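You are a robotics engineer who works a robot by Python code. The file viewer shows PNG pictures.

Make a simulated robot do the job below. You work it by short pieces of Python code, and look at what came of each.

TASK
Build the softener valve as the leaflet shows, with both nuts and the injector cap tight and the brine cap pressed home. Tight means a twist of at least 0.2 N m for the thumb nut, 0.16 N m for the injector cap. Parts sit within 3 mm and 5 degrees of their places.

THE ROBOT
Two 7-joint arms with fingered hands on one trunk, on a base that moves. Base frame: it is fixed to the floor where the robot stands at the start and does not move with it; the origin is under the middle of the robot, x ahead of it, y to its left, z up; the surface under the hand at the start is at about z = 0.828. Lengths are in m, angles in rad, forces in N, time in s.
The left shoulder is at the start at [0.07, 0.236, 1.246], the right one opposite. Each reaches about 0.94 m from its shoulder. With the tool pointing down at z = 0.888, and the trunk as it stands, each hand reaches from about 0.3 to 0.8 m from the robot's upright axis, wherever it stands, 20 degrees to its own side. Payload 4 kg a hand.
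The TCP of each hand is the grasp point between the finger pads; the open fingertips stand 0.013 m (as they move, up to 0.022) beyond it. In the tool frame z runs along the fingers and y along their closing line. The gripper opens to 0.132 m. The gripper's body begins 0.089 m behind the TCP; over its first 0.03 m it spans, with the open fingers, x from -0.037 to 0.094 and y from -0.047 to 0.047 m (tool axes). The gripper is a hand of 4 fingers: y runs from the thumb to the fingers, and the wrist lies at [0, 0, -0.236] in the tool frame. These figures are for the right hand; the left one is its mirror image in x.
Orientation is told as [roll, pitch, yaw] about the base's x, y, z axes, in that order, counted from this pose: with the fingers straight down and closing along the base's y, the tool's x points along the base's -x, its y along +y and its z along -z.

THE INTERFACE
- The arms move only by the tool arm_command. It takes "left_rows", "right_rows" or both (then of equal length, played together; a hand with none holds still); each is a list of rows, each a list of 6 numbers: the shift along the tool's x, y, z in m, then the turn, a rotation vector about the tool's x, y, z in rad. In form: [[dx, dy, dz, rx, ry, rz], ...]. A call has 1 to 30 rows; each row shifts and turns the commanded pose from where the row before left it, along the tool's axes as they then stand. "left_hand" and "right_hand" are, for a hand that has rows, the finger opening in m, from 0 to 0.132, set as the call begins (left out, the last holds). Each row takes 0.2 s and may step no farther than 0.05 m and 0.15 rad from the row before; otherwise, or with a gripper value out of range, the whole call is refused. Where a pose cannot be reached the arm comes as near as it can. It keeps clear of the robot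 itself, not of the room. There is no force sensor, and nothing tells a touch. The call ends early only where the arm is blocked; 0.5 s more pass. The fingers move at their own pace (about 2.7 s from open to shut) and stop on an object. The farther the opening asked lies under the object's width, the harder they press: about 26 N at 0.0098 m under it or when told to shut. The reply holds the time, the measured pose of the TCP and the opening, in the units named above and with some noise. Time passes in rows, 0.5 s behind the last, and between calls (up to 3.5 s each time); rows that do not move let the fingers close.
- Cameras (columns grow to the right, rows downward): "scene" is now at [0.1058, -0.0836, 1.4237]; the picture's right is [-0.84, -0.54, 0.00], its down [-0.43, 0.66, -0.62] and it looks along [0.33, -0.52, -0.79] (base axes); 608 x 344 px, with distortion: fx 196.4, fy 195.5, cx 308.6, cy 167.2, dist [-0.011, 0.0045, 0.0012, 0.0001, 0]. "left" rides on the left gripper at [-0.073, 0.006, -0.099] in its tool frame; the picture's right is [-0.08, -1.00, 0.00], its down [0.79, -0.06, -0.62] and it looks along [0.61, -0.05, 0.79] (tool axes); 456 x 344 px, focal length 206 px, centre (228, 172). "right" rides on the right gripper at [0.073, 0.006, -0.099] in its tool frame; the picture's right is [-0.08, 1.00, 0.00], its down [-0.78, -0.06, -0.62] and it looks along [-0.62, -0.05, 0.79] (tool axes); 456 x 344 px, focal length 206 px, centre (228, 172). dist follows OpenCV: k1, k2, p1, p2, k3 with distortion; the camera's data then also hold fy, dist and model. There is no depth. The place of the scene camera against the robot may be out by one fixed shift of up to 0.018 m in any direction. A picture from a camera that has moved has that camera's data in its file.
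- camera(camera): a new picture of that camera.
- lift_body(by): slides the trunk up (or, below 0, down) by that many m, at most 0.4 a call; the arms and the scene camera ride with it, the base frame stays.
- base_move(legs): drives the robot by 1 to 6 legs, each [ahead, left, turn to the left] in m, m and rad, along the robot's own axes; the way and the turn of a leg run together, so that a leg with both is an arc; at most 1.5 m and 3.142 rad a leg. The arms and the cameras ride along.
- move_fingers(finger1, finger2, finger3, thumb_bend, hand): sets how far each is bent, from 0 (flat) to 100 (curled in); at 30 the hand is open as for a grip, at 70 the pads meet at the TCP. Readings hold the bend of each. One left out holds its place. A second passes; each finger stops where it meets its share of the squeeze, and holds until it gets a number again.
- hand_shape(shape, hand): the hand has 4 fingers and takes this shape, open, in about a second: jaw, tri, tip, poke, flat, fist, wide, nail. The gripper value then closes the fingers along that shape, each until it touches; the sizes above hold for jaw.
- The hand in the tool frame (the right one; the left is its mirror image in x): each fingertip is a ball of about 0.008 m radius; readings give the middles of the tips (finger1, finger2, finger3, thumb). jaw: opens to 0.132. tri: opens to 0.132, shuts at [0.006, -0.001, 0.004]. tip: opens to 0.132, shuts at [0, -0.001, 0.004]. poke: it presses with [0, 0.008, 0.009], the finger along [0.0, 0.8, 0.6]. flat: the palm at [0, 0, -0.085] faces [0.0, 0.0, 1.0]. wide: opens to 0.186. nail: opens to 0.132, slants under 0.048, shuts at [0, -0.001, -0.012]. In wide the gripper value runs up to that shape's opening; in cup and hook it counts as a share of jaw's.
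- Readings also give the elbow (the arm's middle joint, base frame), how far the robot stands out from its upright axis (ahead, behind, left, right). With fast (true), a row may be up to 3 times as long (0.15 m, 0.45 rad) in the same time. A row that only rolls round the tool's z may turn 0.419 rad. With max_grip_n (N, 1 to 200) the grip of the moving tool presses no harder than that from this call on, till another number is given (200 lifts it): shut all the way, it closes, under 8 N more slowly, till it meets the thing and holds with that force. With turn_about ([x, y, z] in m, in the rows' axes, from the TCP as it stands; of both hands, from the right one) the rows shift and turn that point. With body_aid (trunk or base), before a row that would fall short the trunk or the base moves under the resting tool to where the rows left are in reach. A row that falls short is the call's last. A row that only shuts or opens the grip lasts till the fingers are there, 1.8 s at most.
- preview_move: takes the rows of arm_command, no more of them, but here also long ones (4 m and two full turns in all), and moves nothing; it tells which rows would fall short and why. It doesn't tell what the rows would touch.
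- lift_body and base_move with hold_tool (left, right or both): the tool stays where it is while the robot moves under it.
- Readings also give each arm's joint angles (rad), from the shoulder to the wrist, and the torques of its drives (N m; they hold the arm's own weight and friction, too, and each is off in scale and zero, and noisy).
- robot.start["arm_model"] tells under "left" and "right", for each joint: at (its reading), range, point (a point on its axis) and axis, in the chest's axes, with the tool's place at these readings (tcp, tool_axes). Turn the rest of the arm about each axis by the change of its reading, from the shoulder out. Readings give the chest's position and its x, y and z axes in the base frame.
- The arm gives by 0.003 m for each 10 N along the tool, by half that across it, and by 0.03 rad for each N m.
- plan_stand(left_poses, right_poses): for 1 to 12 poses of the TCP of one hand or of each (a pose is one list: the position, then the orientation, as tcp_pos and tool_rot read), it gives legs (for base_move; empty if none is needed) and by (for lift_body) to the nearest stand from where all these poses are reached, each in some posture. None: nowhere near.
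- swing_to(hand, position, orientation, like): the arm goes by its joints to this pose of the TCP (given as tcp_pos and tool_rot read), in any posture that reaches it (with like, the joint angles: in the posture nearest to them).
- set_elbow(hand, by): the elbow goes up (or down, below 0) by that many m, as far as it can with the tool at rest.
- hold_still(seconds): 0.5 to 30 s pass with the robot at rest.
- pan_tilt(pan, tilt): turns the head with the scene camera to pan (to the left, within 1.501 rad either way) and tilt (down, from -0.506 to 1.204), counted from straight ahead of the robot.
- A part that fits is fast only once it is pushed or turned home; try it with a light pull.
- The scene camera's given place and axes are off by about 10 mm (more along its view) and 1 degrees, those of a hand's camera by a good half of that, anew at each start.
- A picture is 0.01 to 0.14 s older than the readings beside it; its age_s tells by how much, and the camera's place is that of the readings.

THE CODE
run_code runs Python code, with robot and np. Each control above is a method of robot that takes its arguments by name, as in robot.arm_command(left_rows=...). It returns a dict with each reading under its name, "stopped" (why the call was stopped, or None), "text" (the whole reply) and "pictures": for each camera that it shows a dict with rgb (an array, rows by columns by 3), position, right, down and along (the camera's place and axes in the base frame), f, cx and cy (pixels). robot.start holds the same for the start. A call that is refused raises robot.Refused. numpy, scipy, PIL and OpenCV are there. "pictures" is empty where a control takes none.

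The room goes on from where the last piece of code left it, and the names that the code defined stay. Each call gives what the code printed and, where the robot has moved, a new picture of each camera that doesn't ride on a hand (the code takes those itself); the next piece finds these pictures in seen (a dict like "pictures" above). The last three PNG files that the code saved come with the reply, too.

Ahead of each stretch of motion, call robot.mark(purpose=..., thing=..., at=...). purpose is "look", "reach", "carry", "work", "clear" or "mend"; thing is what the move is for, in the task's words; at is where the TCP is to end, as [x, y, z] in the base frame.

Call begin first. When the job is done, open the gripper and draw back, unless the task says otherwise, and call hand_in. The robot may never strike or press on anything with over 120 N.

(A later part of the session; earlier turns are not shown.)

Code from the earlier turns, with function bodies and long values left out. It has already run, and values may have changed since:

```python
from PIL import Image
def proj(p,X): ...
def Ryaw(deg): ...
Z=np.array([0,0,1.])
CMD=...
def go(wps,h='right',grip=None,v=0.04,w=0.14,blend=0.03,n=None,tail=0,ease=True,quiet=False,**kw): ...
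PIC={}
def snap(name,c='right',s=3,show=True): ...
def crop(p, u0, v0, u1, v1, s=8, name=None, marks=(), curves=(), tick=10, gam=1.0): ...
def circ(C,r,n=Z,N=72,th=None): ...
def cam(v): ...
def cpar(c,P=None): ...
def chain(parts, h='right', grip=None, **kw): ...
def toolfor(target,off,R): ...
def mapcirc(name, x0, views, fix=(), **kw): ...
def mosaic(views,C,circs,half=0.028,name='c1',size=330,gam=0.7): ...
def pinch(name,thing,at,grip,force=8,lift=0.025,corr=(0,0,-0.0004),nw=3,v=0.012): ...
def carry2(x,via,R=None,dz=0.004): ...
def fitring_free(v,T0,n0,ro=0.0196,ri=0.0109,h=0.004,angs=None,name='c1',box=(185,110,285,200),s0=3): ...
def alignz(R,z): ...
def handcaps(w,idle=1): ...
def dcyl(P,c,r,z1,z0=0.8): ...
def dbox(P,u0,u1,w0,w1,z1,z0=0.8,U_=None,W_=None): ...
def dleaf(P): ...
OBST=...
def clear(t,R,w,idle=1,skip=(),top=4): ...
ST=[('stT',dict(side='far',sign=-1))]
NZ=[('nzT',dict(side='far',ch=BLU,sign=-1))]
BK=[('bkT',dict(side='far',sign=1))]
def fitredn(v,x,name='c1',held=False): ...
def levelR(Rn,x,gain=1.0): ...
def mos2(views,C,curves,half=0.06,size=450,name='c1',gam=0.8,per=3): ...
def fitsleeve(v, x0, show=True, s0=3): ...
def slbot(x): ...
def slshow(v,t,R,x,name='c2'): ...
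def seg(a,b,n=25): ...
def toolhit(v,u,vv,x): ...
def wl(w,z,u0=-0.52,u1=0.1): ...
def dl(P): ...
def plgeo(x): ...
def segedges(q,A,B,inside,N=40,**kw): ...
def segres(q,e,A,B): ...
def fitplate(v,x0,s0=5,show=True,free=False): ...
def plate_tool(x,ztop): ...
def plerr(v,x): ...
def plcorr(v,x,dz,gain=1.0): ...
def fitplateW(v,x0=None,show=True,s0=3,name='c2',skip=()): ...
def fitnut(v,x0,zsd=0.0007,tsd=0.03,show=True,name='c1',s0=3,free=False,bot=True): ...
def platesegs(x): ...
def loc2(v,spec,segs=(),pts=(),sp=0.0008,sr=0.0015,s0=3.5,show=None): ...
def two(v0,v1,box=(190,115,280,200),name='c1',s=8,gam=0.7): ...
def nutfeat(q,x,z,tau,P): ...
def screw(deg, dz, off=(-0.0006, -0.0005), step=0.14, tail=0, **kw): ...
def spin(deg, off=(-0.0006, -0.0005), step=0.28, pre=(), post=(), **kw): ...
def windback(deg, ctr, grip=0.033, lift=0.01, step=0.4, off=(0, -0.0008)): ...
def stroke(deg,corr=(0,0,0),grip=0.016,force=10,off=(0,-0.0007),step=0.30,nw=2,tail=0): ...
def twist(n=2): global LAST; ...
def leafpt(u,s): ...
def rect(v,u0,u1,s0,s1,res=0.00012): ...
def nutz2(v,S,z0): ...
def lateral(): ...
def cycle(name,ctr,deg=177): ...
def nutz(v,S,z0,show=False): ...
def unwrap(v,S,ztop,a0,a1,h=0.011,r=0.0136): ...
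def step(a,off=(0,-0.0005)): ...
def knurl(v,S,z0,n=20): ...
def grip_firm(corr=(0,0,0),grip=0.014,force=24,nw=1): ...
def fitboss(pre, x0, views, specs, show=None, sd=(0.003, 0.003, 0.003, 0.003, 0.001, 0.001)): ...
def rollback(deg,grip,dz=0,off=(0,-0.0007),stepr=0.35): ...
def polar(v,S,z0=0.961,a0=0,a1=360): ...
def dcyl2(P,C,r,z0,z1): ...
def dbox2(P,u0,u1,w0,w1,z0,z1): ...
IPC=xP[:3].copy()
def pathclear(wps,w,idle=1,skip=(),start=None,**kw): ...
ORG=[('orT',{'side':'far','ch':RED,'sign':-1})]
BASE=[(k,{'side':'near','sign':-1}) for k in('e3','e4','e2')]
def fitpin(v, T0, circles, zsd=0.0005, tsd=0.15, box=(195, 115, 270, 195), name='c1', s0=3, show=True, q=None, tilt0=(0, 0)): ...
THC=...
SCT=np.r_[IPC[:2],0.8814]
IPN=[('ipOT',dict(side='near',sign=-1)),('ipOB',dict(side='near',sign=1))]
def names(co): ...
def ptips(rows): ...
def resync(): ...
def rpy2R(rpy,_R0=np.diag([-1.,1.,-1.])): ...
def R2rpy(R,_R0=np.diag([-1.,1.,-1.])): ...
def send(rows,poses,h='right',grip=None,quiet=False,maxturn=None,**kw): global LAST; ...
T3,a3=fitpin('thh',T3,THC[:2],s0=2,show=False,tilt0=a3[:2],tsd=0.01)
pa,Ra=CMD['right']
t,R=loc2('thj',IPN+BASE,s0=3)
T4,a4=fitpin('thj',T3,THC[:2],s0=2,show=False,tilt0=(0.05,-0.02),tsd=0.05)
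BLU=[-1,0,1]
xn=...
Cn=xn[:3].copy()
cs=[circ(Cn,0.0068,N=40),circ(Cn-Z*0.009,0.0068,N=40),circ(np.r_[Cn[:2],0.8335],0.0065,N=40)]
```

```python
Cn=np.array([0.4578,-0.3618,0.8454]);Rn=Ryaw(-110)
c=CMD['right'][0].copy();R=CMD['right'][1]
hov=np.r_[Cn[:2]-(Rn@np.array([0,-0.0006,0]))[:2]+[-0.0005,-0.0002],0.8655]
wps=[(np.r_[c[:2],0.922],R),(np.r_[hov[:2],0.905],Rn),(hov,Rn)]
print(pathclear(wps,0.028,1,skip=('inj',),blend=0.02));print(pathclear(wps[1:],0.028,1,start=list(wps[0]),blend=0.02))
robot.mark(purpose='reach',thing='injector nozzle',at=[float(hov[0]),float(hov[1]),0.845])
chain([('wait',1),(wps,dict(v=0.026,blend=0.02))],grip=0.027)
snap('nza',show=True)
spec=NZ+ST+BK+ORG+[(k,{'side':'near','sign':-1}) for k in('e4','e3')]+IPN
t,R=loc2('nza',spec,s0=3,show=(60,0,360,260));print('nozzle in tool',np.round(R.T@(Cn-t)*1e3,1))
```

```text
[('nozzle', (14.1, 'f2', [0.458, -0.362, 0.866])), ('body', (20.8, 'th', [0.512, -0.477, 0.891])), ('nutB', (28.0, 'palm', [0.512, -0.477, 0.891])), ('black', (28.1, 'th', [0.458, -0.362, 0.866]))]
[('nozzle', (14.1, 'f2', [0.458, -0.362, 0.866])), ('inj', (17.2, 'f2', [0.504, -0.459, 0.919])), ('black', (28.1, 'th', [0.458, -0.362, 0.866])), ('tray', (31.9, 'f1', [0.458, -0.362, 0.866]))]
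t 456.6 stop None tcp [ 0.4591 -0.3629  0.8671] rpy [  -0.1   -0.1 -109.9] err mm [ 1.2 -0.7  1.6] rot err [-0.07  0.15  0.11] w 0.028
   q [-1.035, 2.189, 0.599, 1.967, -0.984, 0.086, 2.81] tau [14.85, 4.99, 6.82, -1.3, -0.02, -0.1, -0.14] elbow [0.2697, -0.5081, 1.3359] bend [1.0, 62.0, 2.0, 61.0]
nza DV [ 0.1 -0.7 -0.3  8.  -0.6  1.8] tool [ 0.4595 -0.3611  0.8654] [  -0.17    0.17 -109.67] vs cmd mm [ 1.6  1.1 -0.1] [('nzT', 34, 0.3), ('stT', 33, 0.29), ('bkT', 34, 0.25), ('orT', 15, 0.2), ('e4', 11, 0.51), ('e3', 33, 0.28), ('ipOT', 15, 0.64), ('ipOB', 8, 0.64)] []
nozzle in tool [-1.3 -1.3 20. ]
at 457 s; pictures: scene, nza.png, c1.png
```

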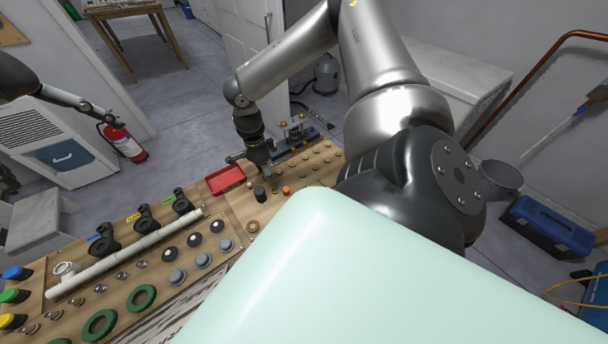

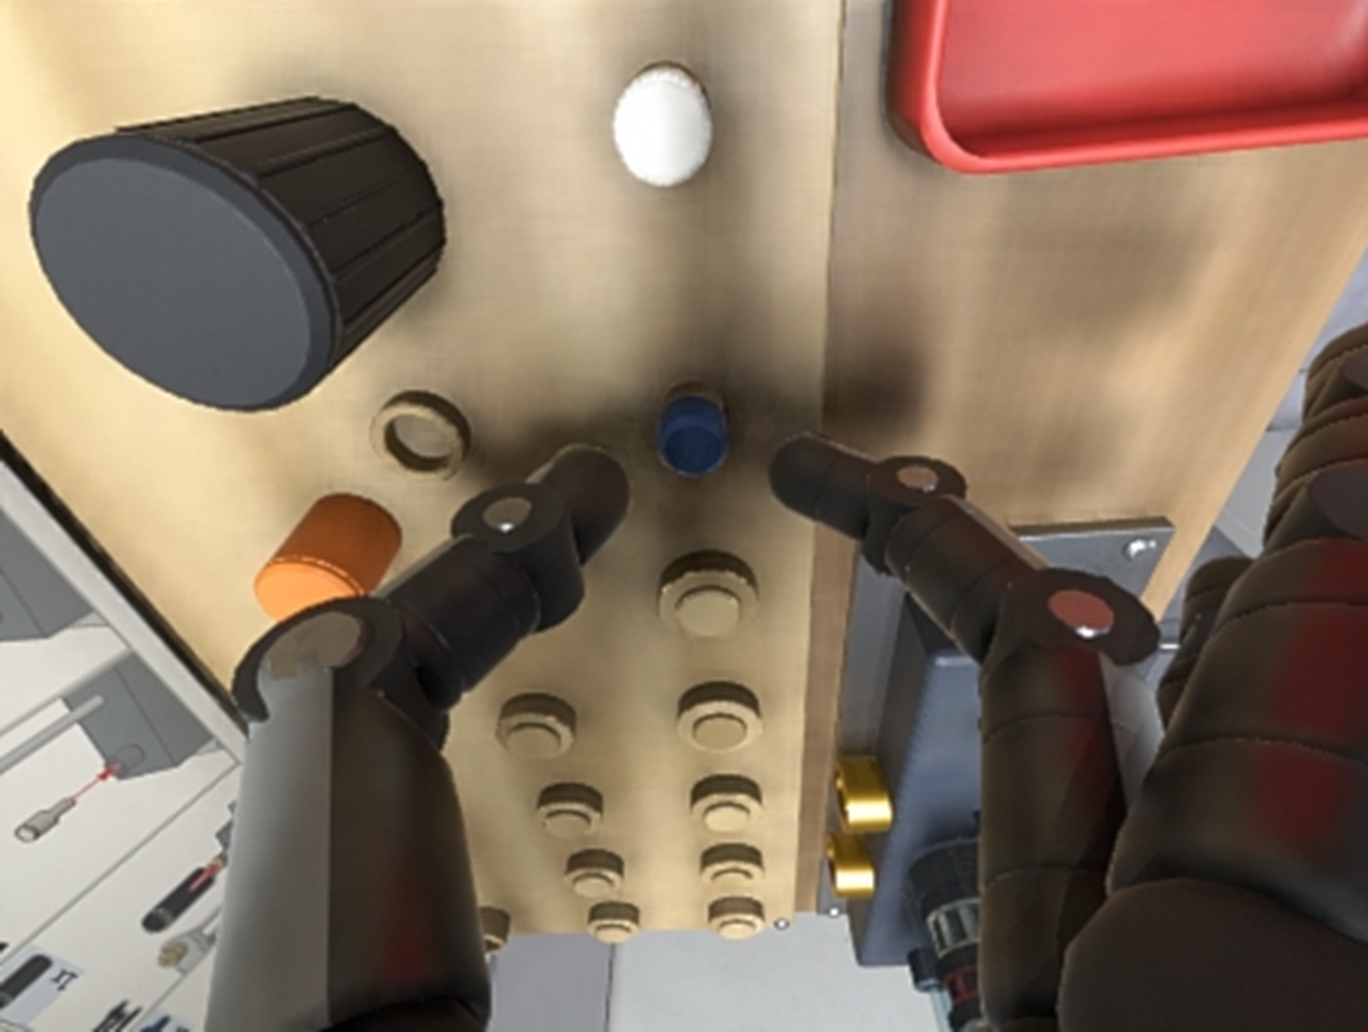

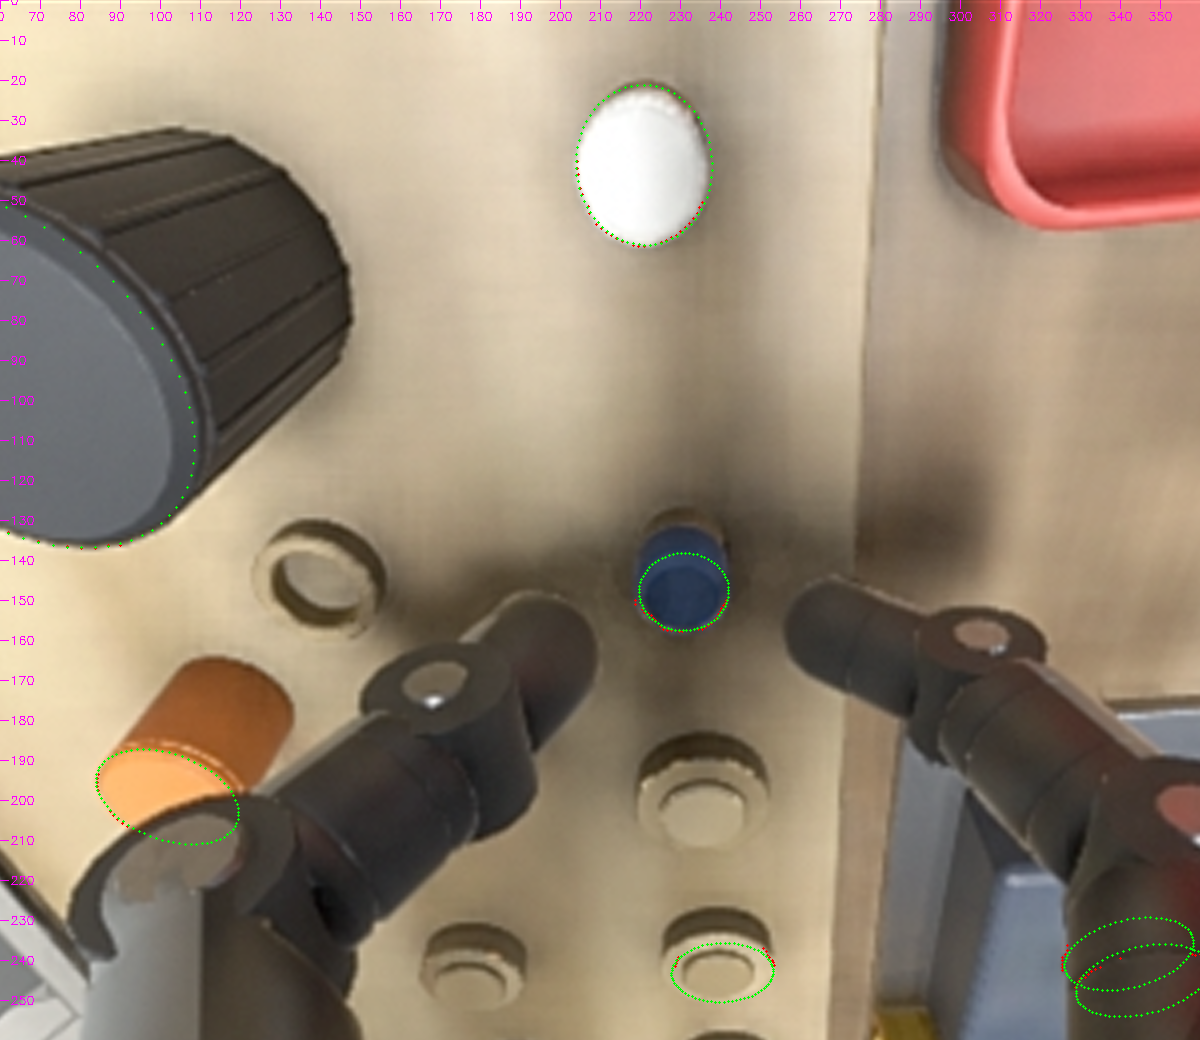

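```python
pa,Ra=CMD['right'];c=pa+Ra@np.array([-0.0013,-0.0008,0]);c[2]=0.8452
go([(c,Ra)],v=0.012,grip=0.022)
snap('nzb',show=False);spec=NZ+ST+BK+ORG+[(k,{'side':'near','sign':-1}) for k in('e4','e3')]
t,R=loc2('nzb',spec,s0=3);print('nozzle in tool',np.round(R.T@(Cn-t)*1e3,1))
NZC=[(0.0009,0.0074,dict(ang=(20,160),ch=BLU,sign=-1)),(0.0088,0.0074,dict(ang=(200,340),ch=BLU,sign=-1))]
Tn,an=fitpin('nzb',R.T@(Cn-t),NZC,s0=2,tsd=0.01)
```

```text
t 457.7 stop None tcp [ 0.4583 -0.3641  0.8441] rpy [  -0.1   -0.1 -109.9] err mm [ 1.6 -0.9 -1.1] rot err [-0.07  0.15  0.11] w 0.0216
   q [-1.035, 2.239, 0.508, 1.957, -0.881, 0.08, 2.824] tau [15.14, 4.89, 7.18, -0.95, -0.04, 0.02, -0.11] elbow [0.2793, -0.4985, 1.3386] bend [4.0, 64.0, 1.0, 63.0]
nzb DV [ 0.1  0.1 -0.2  7.2 -1.4  0.9] tool [ 0.4579 -0.3624  0.8442] [  -0.16    0.2  -109.76] vs cmd mm [ 1.2  0.7 -1. ] [('nzT', 34, 0.3), ('stT', 31, 0.32), ('bkT', 13, 0.38), ('orT', 17, 0.4), ('e4', 17, 0.4), ('e3', 33, 0.31)] []
nozzle in tool [ 0.6 -0.3 -1.2]
nzb top [ 3.4  -0.37 -4.45] tilt [-0.9 -0.2] bottom [ 3.26 -0.4   4.35] [(30, 0.15, 0.4), (28, 0.19, 0.2)]
at 458 s; pictures: scene, c1.png
```

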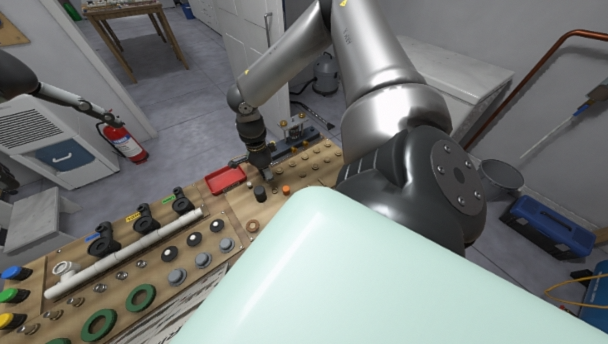

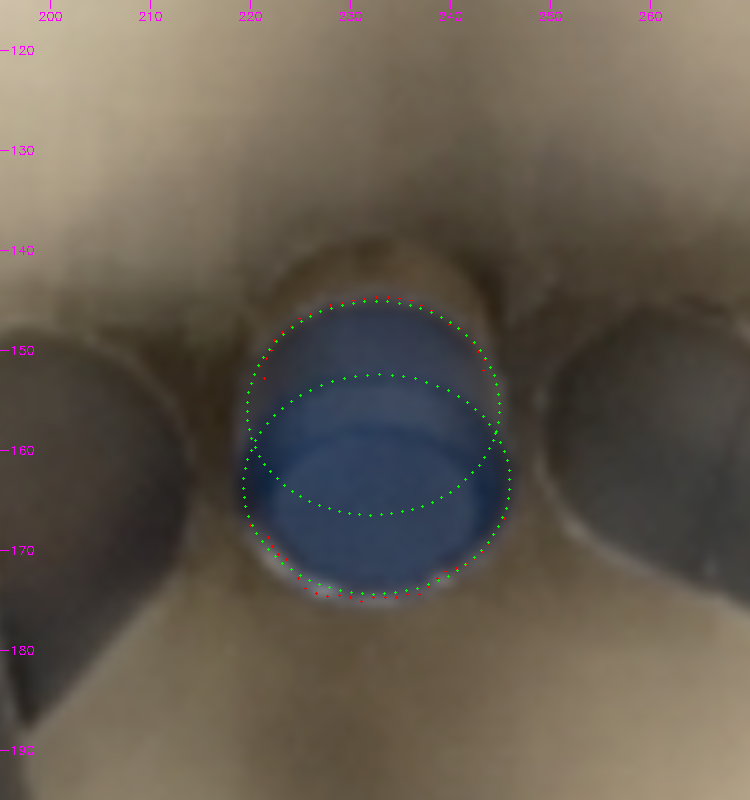

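```python
Ra=CMD['right'][1]
pinch('nz','injector nozzle',[0.512,-0.479,0.90],0.004,force=6,lift=0.025,corr=Ra@np.array([0.0003,0.0001,0.0]),nw=3,v=0.012)
two('nzb','nzc',box=(195,115,270,195))
```

```text
t 460.2 stop None tcp [ 0.4567 -0.365   0.8693] rpy [  -0.1   -0.1 -109.9] err mm [-0.2 -2.1 -0.9] rot err [-0.07  0.15  0.11] w 0.0135
   q [-0.969, 2.227, 0.51, 1.983, -0.927, 0.113, 2.833] tau [14.49, 6.46, 7.42, -2.21, -0.13, 0.05, -0.05] elbow [0.2692, -0.5016, 1.349] bend [21.0, 67.0, 26.0, 65.0]
[[0.0223, 0.083, 0.0019], [0.0, 0.0125, 0.0054], [-0.0235, 0.0777, 0.0029], [-0.0003, -0.0156, 0.0027]]
at 460 s; pictures: scene, c1.png
```

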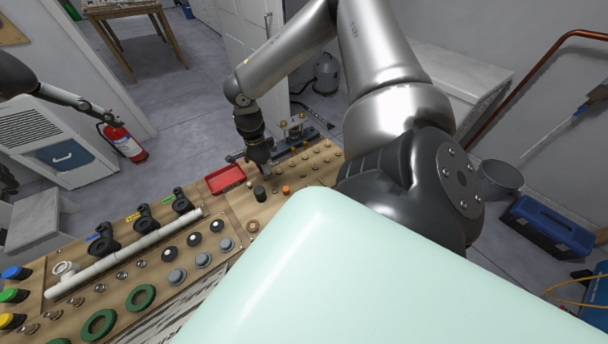

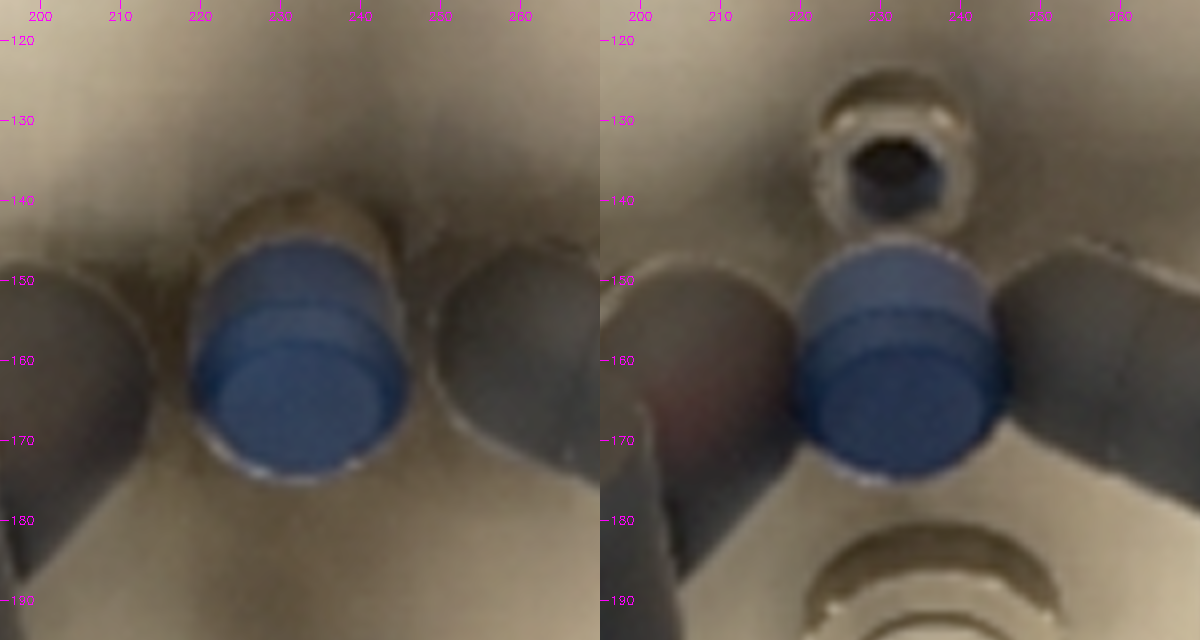

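```python
THT=np.array([0.5117,-0.4791,0.891]);Bn=np.array([0.0002,-0.00045,0.0167]);Rp=Ryaw(-106)
tgt=toolfor(THT+Z*0.006,Bn,Rp)-np.array([0.0008,0.0003,-0.0004])
c=CMD['right'][0].copy();R=CMD['right'][1]
wps=[(np.r_[c[:2],0.905],R),(np.r_[tgt[:2],0.929],Rp),(tgt,Rp)]
print(tgt,pathclear(wps,0.012,25,skip=('nozzle',),blend=0.02))
go(wps,v=0.028,blend=0.02)
snap('nzd',show=False)
t,R=loc2('nzd',IPN+BASE,s0=3)
print('throat top in tool',np.round(R.T@(THT-t)*1e3,1),'port',np.round(R.T@(IPC-t)*1e3,1))
q=cam('nzd')
crop(PIC['nzd'],195,95,275,185,11,'c1',gam=0.7,curves=[proj(q,circ(*cpar('ipOT'),N=36)),proj(q,circ(SCT,0.011,N=36)),proj(q,circ(THT-Z*0.0007,0.0092,N=36)),proj(q,circ(THT,0.0048,N=24))])
```

```text
[ 0.5113 -0.4797  0.9141] [('inj', (10.1, 'f2', [0.511, -0.48, 0.914])), ('plate', (28.3, 'th', [0.511, -0.48, 0.917])), ('tray', (28.7, 'f1', [0.457, -0.363, 0.875])), ('body', (33.8, 'f3', [0.457, -0.363, 0.875]))]
t 462.4 stop None tcp [ 0.5114 -0.4801  0.9129] rpy [   0.2    0.  -106.2] err mm [ 0.1 -0.4 -1.2] rot err [-0.06 -0.22 -0.17] w 0.0135
   q [-0.866, 2.197, 0.401, 1.644, -0.977, 0.342, 2.423] tau [15.96, 8.54, 6.75, -3.19, 0.0, -0.07, -0.05] elbow [0.2514, -0.5075, 1.3662] bend [23.0, 67.0, 26.0, 65.0]
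nzd DV [ 0.9 -0.4 -0.9  0.7 -1.4 -0.1] tool [ 0.5123 -0.4796  0.9108] [   0.31   -0.13 -106.14] vs cmd mm [ 1.   0.1 -3.3] [('ipOT', 29, 0.18), ('ipOB', 33, 0.1), ('e3', 16, 0.14), ('e4', 16, 0.66), ('e2', 7, 0.22)] []
throat top in tool [ 0.4 -0.8 19.8] port [ 0.6 -0.7 48.6]
at 462 s; pictures: scene, c1.png
```

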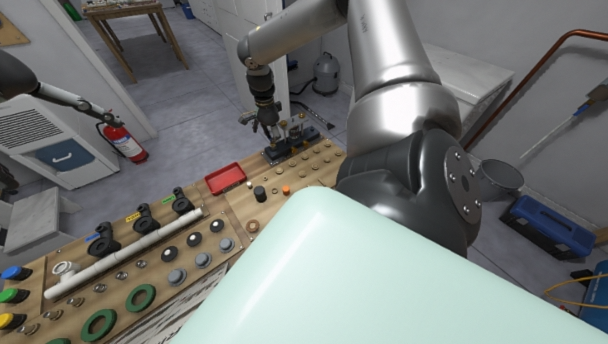

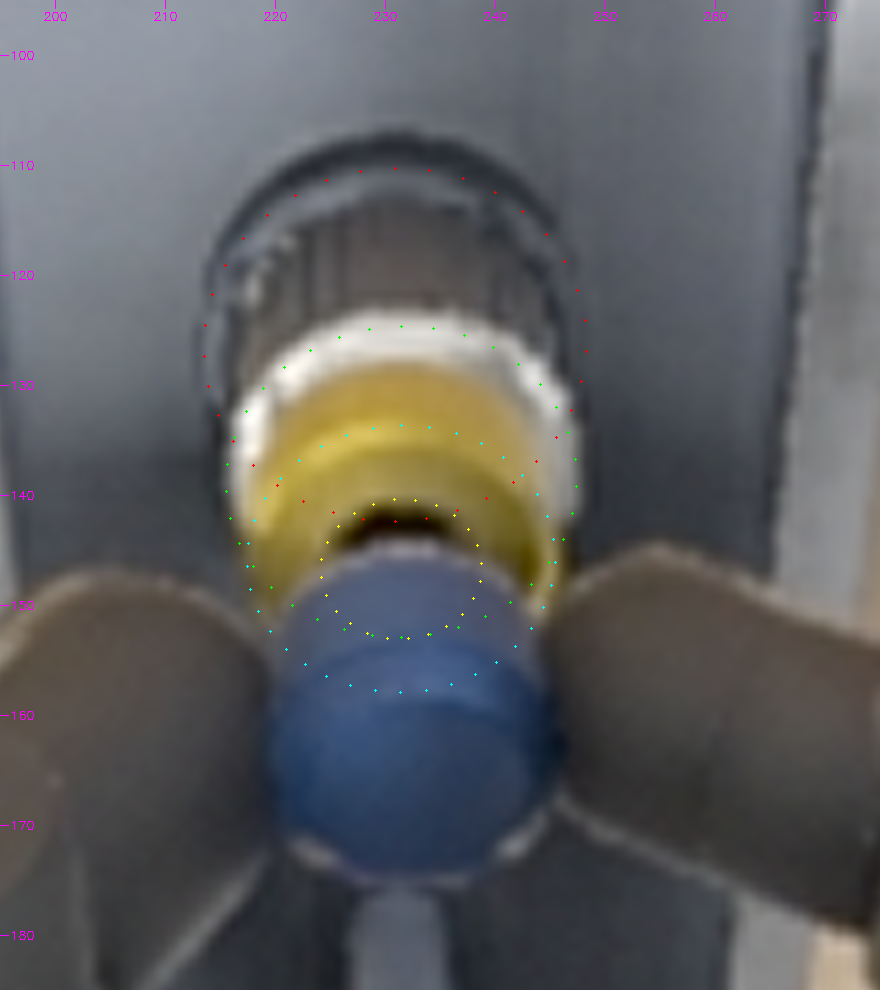

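```python
pa,Ra=CMD['right'];pb=pa+Ra@np.array([0.0,-0.0002,0])
go([(pb-Z*0.009,Ra)],v=0.003)
snap('nze',show=False);t,R=loc2('nze',IPN+BASE,s0=3)
print('throat top in tool',np.round(R.T@(THT-t)*1e3,1))
two('nzd','nze',box=(195,105,270,195))
```

```text
t 463.8 stop None tcp [ 0.5123 -0.4799  0.9046] rpy [   0.2    0.  -106.2] err mm [ 1.2 -0.2 -0.5] rot err [-0.06 -0.22 -0.17] w 0.0135
   q [-0.885, 2.197, 0.403, 1.642, -0.963, 0.332, 2.426] tau [15.8, 7.97, 7.56, -3.16, 0.06, -0.06, -0.1] elbow [0.2544, -0.5094, 1.359] bend [23.0, 67.0, 26.0, 65.0]
nze DV [ 0.2  0.5 -1.3  1.5 -1.4 -0. ] tool [ 0.5123 -0.479   0.9036] [   0.36   -0.1  -106.13] vs cmd mm [ 1.2  0.7 -1.5] [('ipOT', 32, 0.4), ('ipOB', 30, 0.2), ('e3', 13, 0.17), ('e4', 17, 0.78), ('e2', 12, 0.38)] []
throat top in tool [-0.3 -0.6 12.6]
at 464 s; pictures: scene, c1.png
```

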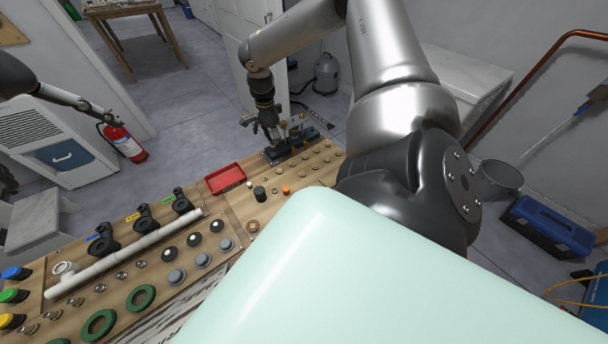

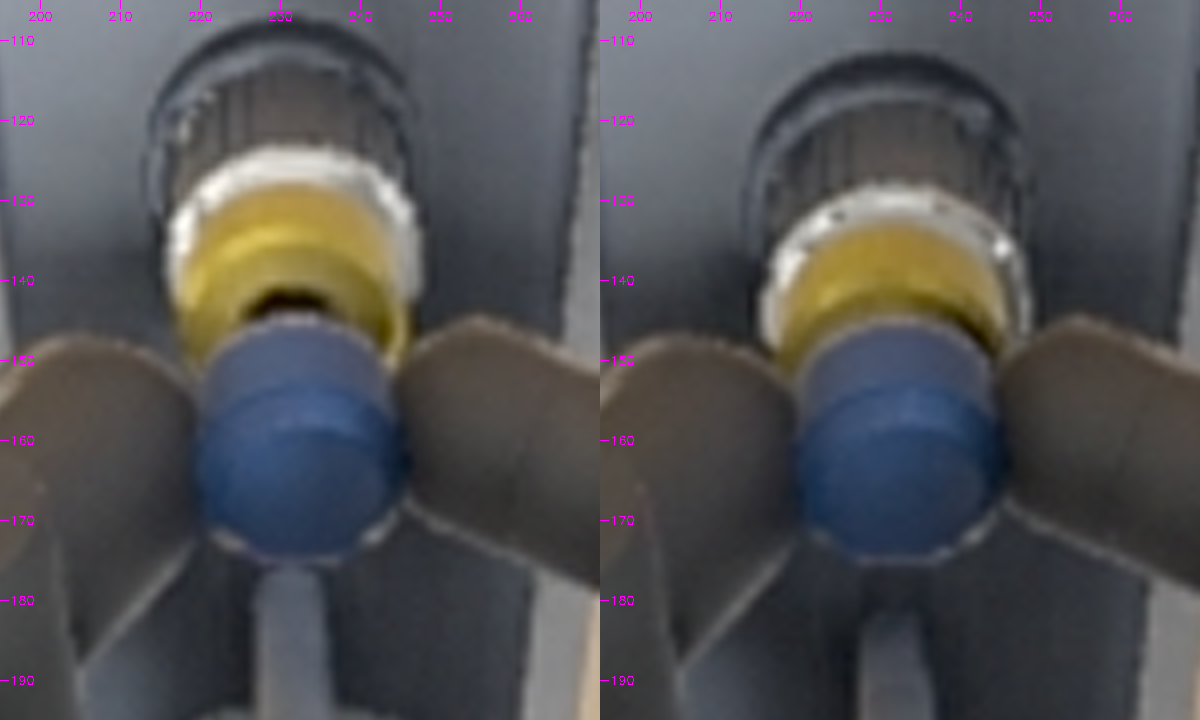

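```python
pa,Ra=CMD['right']
go([(pa-Z*0.0058,Ra)],v=0.003)
snap('nzf',show=False);t,R=loc2('nzf',IPN+BASE,s0=3)
print('throat top in tool',np.round(R.T@(THT-t)*1e3,1))
two('nze','nzf',box=(195,105,270,195))
```

```text
t 464.7 stop None tcp [ 0.5121 -0.4795  0.8996] rpy [   0.3    0.  -106.2] err mm [1.  0.2 0.3] rot err [-0.1  -0.33 -0.17] w 0.0136
   q [-0.901, 2.199, 0.405, 1.637, -0.953, 0.326, 2.429] tau [13.59, 8.27, 6.89, -2.92, 0.12, 0.2, -0.09] elbow [0.2566, -0.5089, 1.3582] bend [23.0, 67.0, 26.0, 66.0]
nzf DV [ 0.8  0.1 -0.4  1.2 -0.9 -0.2] tool [ 0.5118 -0.479   0.8989] [   0.37   -0.07 -106.1 ] vs cmd mm [ 0.7  0.7 -0.4] [('ipOT', 31, 0.24), ('ipOB', 34, 0.1), ('e3', 11, 0.26), ('e4', 19, 0.98), ('e2', 13, 0.69)] []
throat top in tool [-0.1 -0.1  7.9]
at 465 s; pictures: scene, c1.png
```

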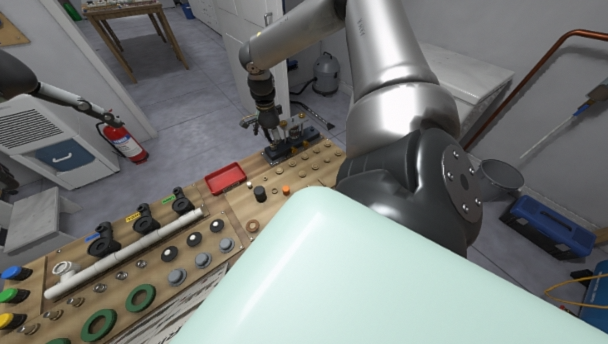

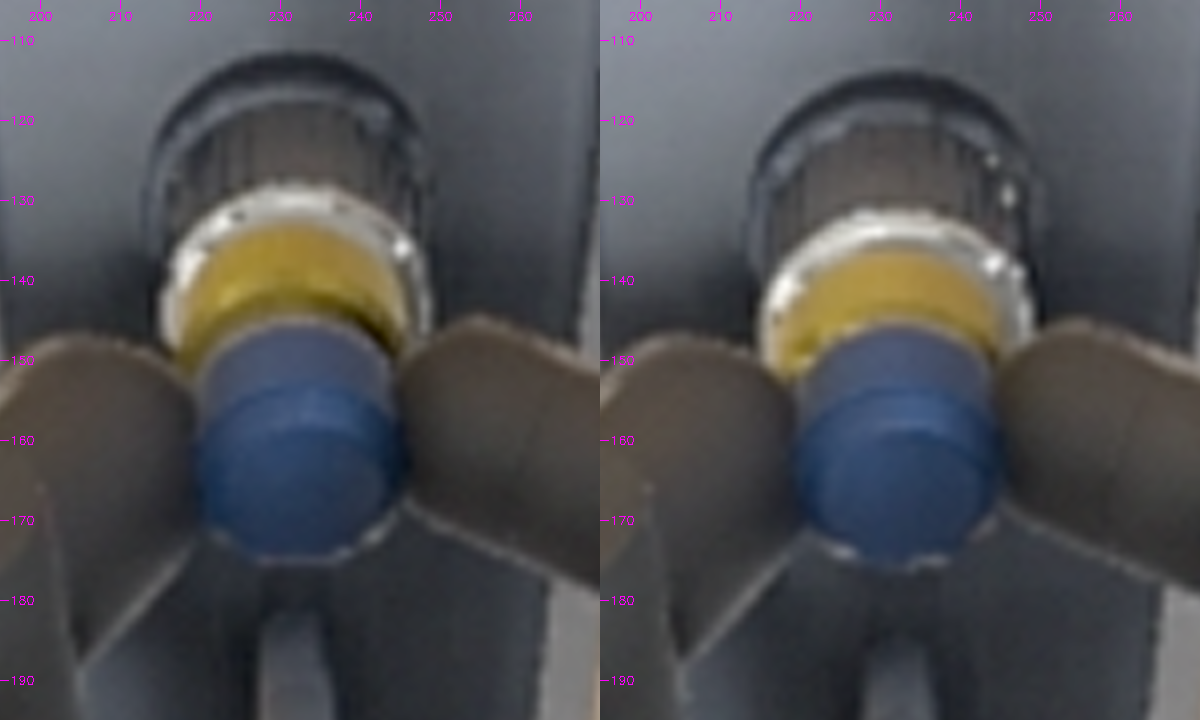

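```python
del OBST['nozzle'];OBST['inj']=lambda P:np.minimum(np.minimum(dcyl(P,IPC,0.0112,0.8815),dcyl(P,IPC,0.0095,0.8915)),dcyl(P,IPC,0.0078,0.901))
xb=mapcirc('bkT',[0.4146,-0.2933,0.880,0.0174],['nza','tha','thb','z0','nbd','s4a','nB1'],side='far',sign=1)
xb0=mapcirc('bkB',[0.4146,-0.2933,0.8285,0.0178],['nza','nzb','thf','z0','nbd','s4a','nB1'],side='near',sign=1)
xb1=mapcirc('bkF',[0.4146,-0.2933,0.881,0.0158],[('nza',dict(side='near',sign=-1)),('tha',dict(sign=-1)),('thb',dict(sign=-1)),('z0',dict(side='near',sign=-1)),('s4a',dict(side='near',sign=-1))])
mosaic(['nza','tha','thb','thf','z0','nB1','nbd','s4a'],np.r_[xb[:2],0.857],['bkT','bkB','bkF'],half=0.04,name='c2')
```

```text
bkT [ 0.4147 -0.2931  0.8804  0.0174] [('nza', 34, 0.14), ('tha', 33, 0.11), ('thb', 32, 0.29), ('z0', 31, 0.32), ('nbd', 28, 0.34), ('s4a', 20, 0.43), ('nB1', 29, 0.29)]
bkB [ 0.4145 -0.2931  0.8282  0.0178] [('nza', 34, 0.45), ('nzb', 33, 0.3), ('thf', 32, 0.4), ('z0', 34, 0.19), ('nbd', 34, 0.1), ('s4a', 27, 0.19), ('nB1', 34, 0.1)]
bkF [ 0.4145 -0.2936  0.879   0.0163] [('tha', 72, 0.44), ('thb', 72, 0.29), ('z0', 33, 0.28), ('s4a', 32, 0.1)]
at 465 s; pictures: c2.png
```

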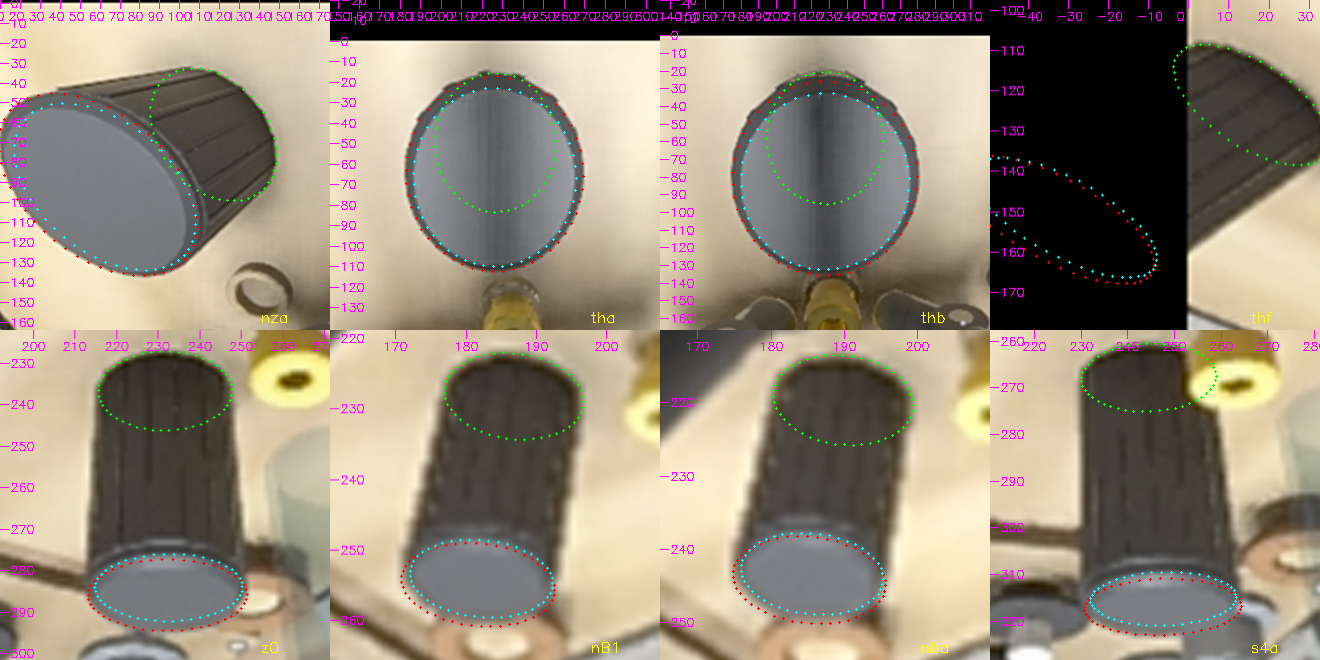

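```python
Cb=np.array([0.4146,-0.2931,0.8815]);Rb=Ryaw(-78)
c=CMD['right'][0].copy();R=CMD['right'][1]
hov=np.r_[Cb[:2]-(Rb@np.array([0,-0.0006,0]))[:2]+[-0.0008,-0.0006],0.903]
robot.mark(purpose='reach',thing='injector cap',at=[float(hov[0]),float(hov[1]),0.878])
chain([('wait',1),([(np.r_[c[:2],0.925],R)],dict(v=0.02))],grip=0.047)
snap('nzg',show=False);t,R=loc2('nzg',IPN+BASE,s0=3)
q=cam('nzg');NZT=np.r_[THT[:2],0.9008]
Image.fromarray(np.hstack([crop(PIC['nzg'],195,90,270,175,9,gam=0.7),crop(PIC['nzg'],195,90,270,175,9,gam=0.7,curves=[proj(q,circ(*cpar('ipOT'),N=36)),proj(q,circ(SCT,0.011,N=36)),proj(q,circ(THT-Z*0.0007,0.0092,N=36)),proj(q,circ(NZT,0.0062,N=24))])])).save('c1.png')
```

```text
t 467.0 stop None tcp [ 0.5104 -0.4796  0.9243] rpy [   0.     0.2 -106.2] err mm [-0.7  0.1 -0.7] rot err [ 0.22 -0.06 -0.23] w 0.0476
   q [-0.834, 2.194, 0.398, 1.646, -1.002, 0.365, 2.412] tau [14.96, 9.29, 7.49, -3.88, -0.08, 0.07, -0.16] elbow [0.2468, -0.5105, 1.3665] bend [2.0, 56.0, 0.0, 56.0]
nzg DV [ 0.8 -1.1 -2.7  2.1 -3.  -0.1] tool [ 0.511  -0.4793  0.9221] [   0.07    0.41 -106.12] vs cmd mm [-0.1  0.4 -2.9] [('ipOT', 27, 0.23), ('ipOB', 30, 0.21), ('e3', 6, 1.17), ('e4', 21, 0.68), ('e2', 22, 0.31)] []
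at 467 s; pictures: scene, c1.png
```

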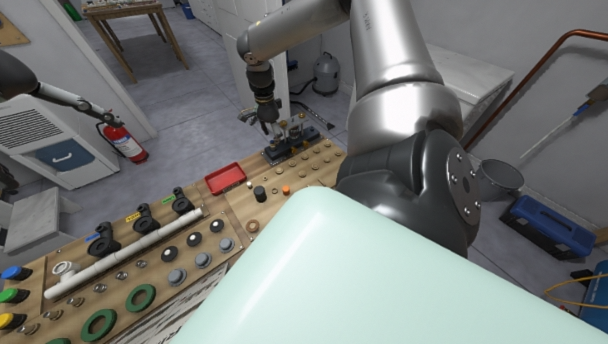

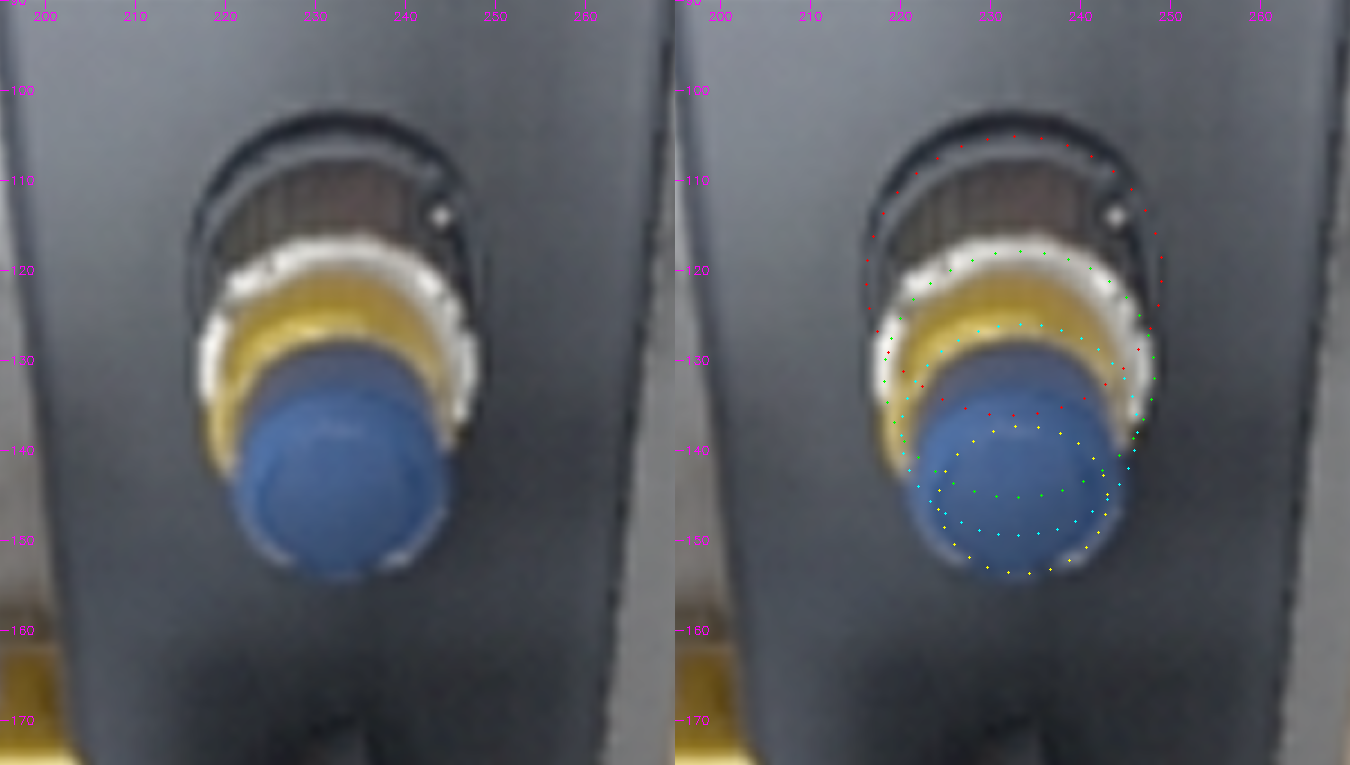

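```python
c=CMD['right'][0].copy()
wps=[(np.r_[hov[:2],0.925],Rb),(hov,Rb)]
print(pathclear(wps,0.047,1,blend=0.02))
go(wps,v=0.034,blend=0.02,maxturn=35)
snap('cpa',show=True)
spec=BK+[('bkB',dict(side='near',sign=1))]+ORG+ST+[(k,{'side':'near','sign':-1}) for k in('e4','e3','pg2o')]
t,R=loc2('cpa',spec,s0=3,show=(60,0,360,260));print('cap in tool',np.round(R.T@(Cb-t)*1e3,1))
```

```text
[('black', (13.5, 'f2', [0.414, -0.294, 0.903])), ('inj', (16.2, 'f2', [0.502, -0.462, 0.925])), ('plate', (34.5, 'th', [0.509, -0.476, 0.925])), ('nutB', (46.4, 'th', [0.509, -0.476, 0.925]))]
t 469.1 stop None tcp [ 0.4143 -0.2931  0.9034] rpy [ -0.1   0.3 -78.2] err mm [-0.1  0.5  0.4] rot err [ 0.27  0.12 -0.15] w 0.0476
   q [-0.864, 2.321, 0.527, 2.225, -0.92, 0.094, 2.552] tau [14.26, 5.05, 6.64, -1.38, 0.05, 0.13, -0.1] elbow [0.2776, -0.4799, 1.3853] bend [2.0, 56.0, 0.0, 56.0]
cpa DV [ 1.1 -0.2  1.1  4.5 -1.   0.6] tool [ 0.4156 -0.2924  0.9034] [ -0.01   0.42 -77.99] vs cmd mm [1.2 1.2 0.4] [('bkT', 33, 0.19), ('bkB', 33, 0.2), ('stT', 13, 0.61), ('e4', 9, 1.11), ('e3', 33, 0.39), ('pg2o', 33, 0.11)] []
cap in tool [-0.6 -1.1 21.9]
at 469 s; pictures: scene, cpa.png, c1.png
```

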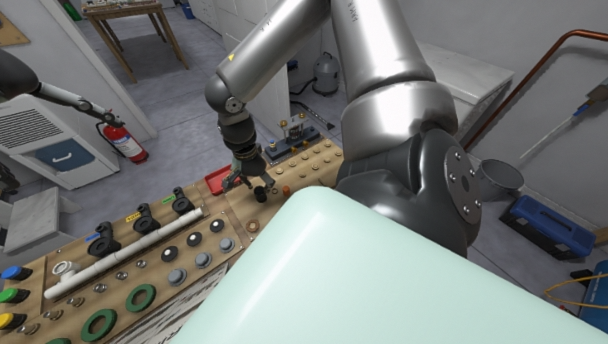

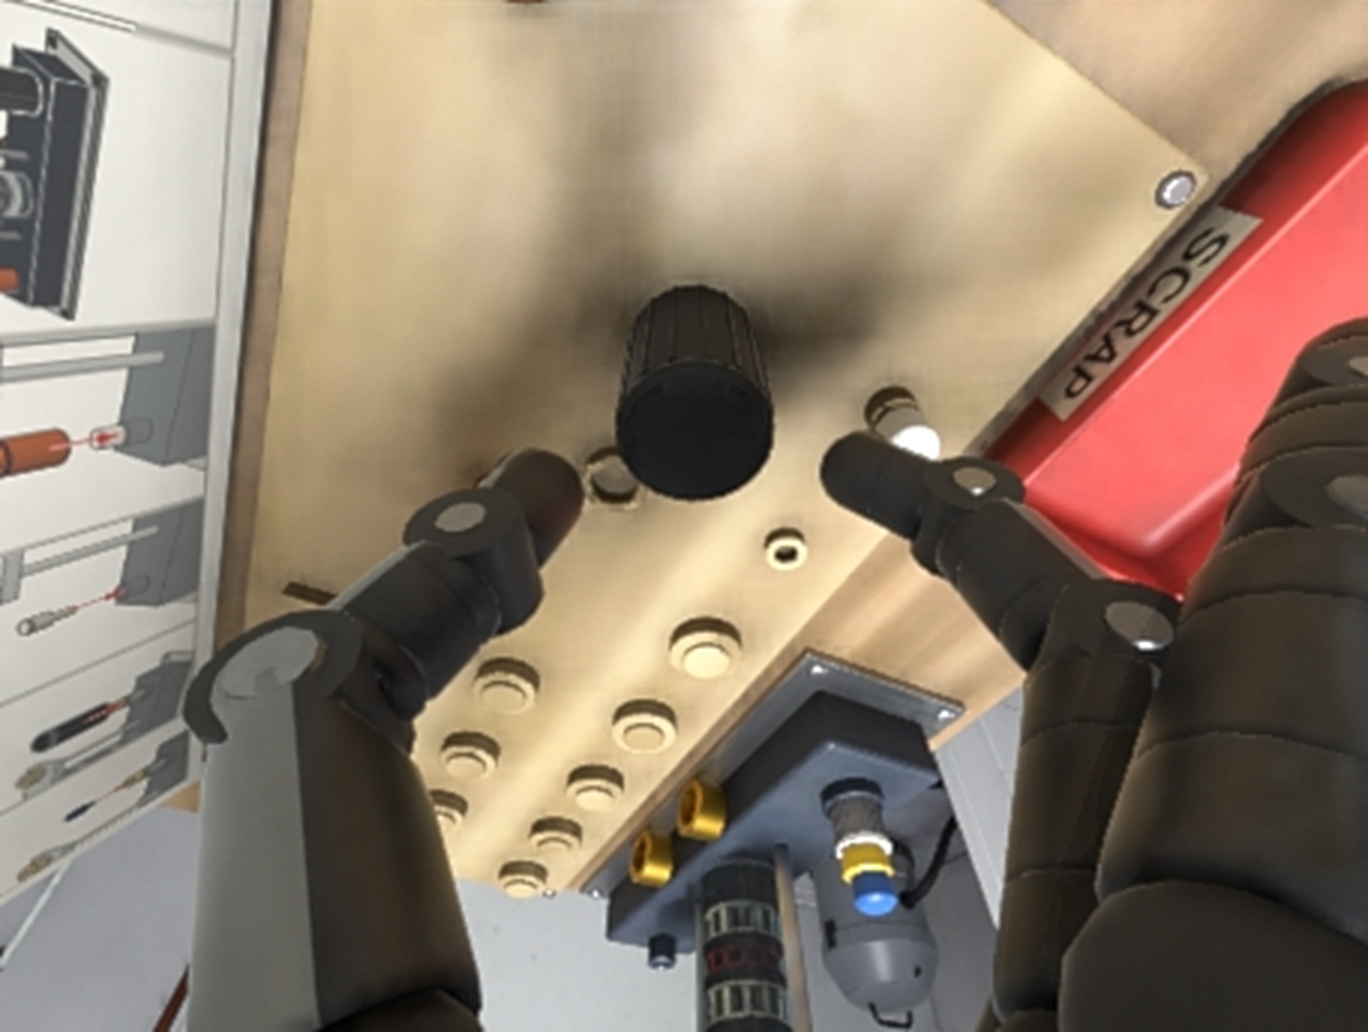

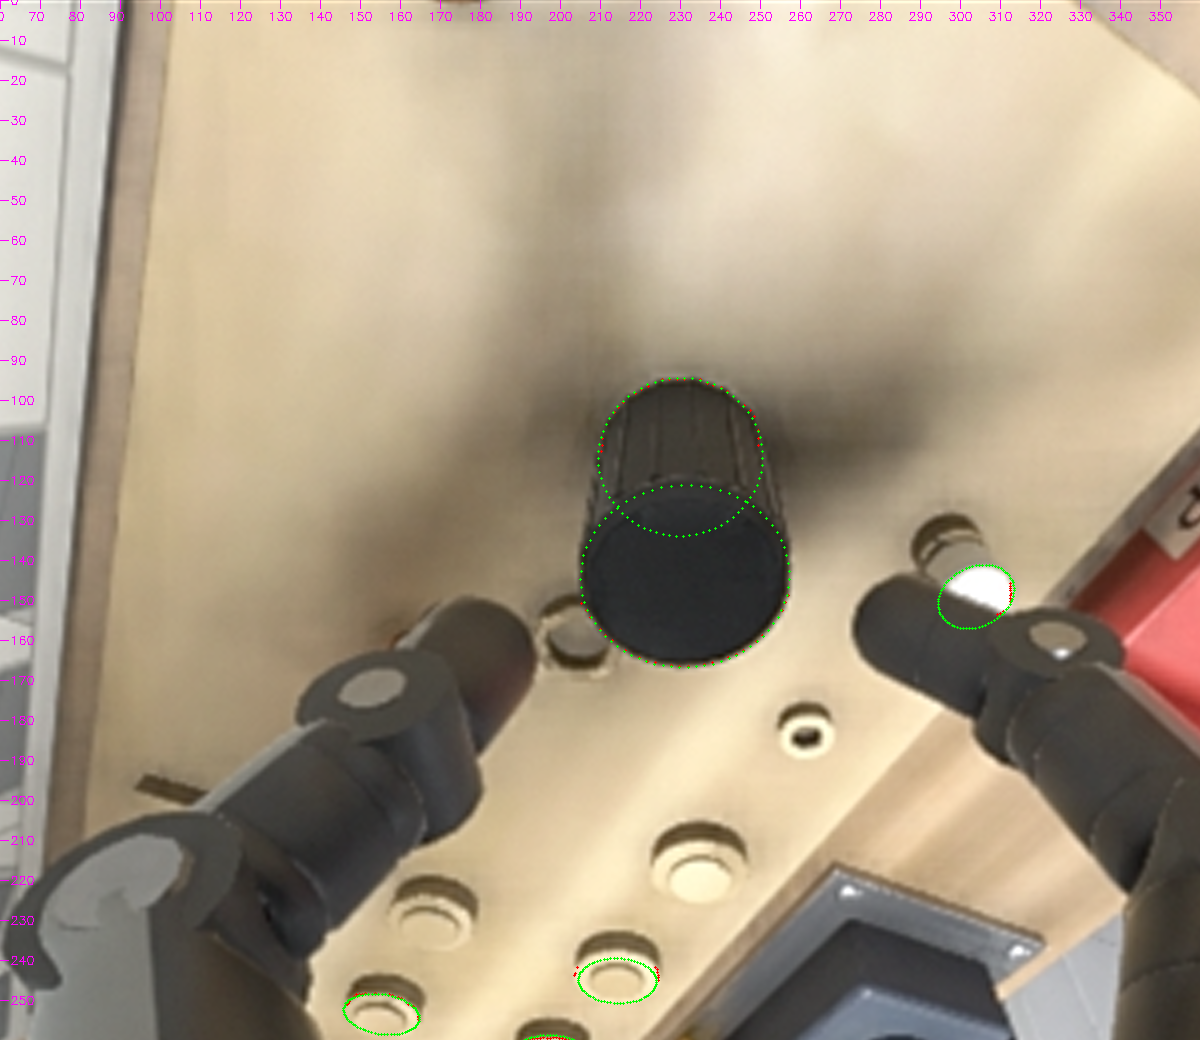

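```python
pa,Ra=CMD['right'];c=pa+Ra@np.array([-0.0006,-0.0005,0]);c[2]=0.8782
go([(c,Ra)],v=0.014,grip=0.044)
snap('cpb',show=False)
spec=BK+[('bkB',dict(side='near',sign=1))]+[(k,{'side':'near','sign':-1}) for k in('e3','pg2o')]
t,R=loc2('cpb',spec,s0=3);print('cap in tool',np.round(R.T@(Cb-t)*1e3,1))
CPC=[(0.0011,0.0174,dict(ang=(30,150),sign=1)),(0.0533,0.0178,dict(ang=(195,345),sign=1))]
Tc,ac=fitpin('cpb',R.T@(Cb-t),CPC,s0=2,box=(185,90,285,205),zsd=0.0002)
```

```text
t 470.0 stop None tcp [ 0.4138 -0.2931  0.8791] rpy [ -0.1   0.3 -78.2] err mm [-0.2  1.2  0.9] rot err [ 0.27  0.12 -0.15] w 0.0435
   q [-0.937, 2.335, 0.518, 2.201, -0.88, 0.044, 2.543] tau [15.08, 4.16, 6.47, -0.75, 0.07, -0.05, -0.07] elbow [0.2907, -0.4753, 1.3731] bend [3.0, 57.0, 1.0, 57.0]
cpb DV [ 0.  -1.3  2.   5.9  0.2  0.8] tool [ 0.4153 -0.2926  0.8797] [ -0.13   0.49 -77.96] vs cmd mm [1.2 1.6 1.5] [('bkT', 33, 0.3), ('bkB', 32, 0.3), ('e3', 33, 0.51), ('pg2o', 29, 0.19)] []
cap in tool [-0.3 -0.8 -1.8]
cpb top [ 0.14 -0.57 -1.79] tilt [-1.1 -0.1] bottom [-0.88 -0.64 51.5 ] [(28, -0.0, 0.09), (28, -0.0, 0.15)]
at 470 s; pictures: scene, c1.png
```

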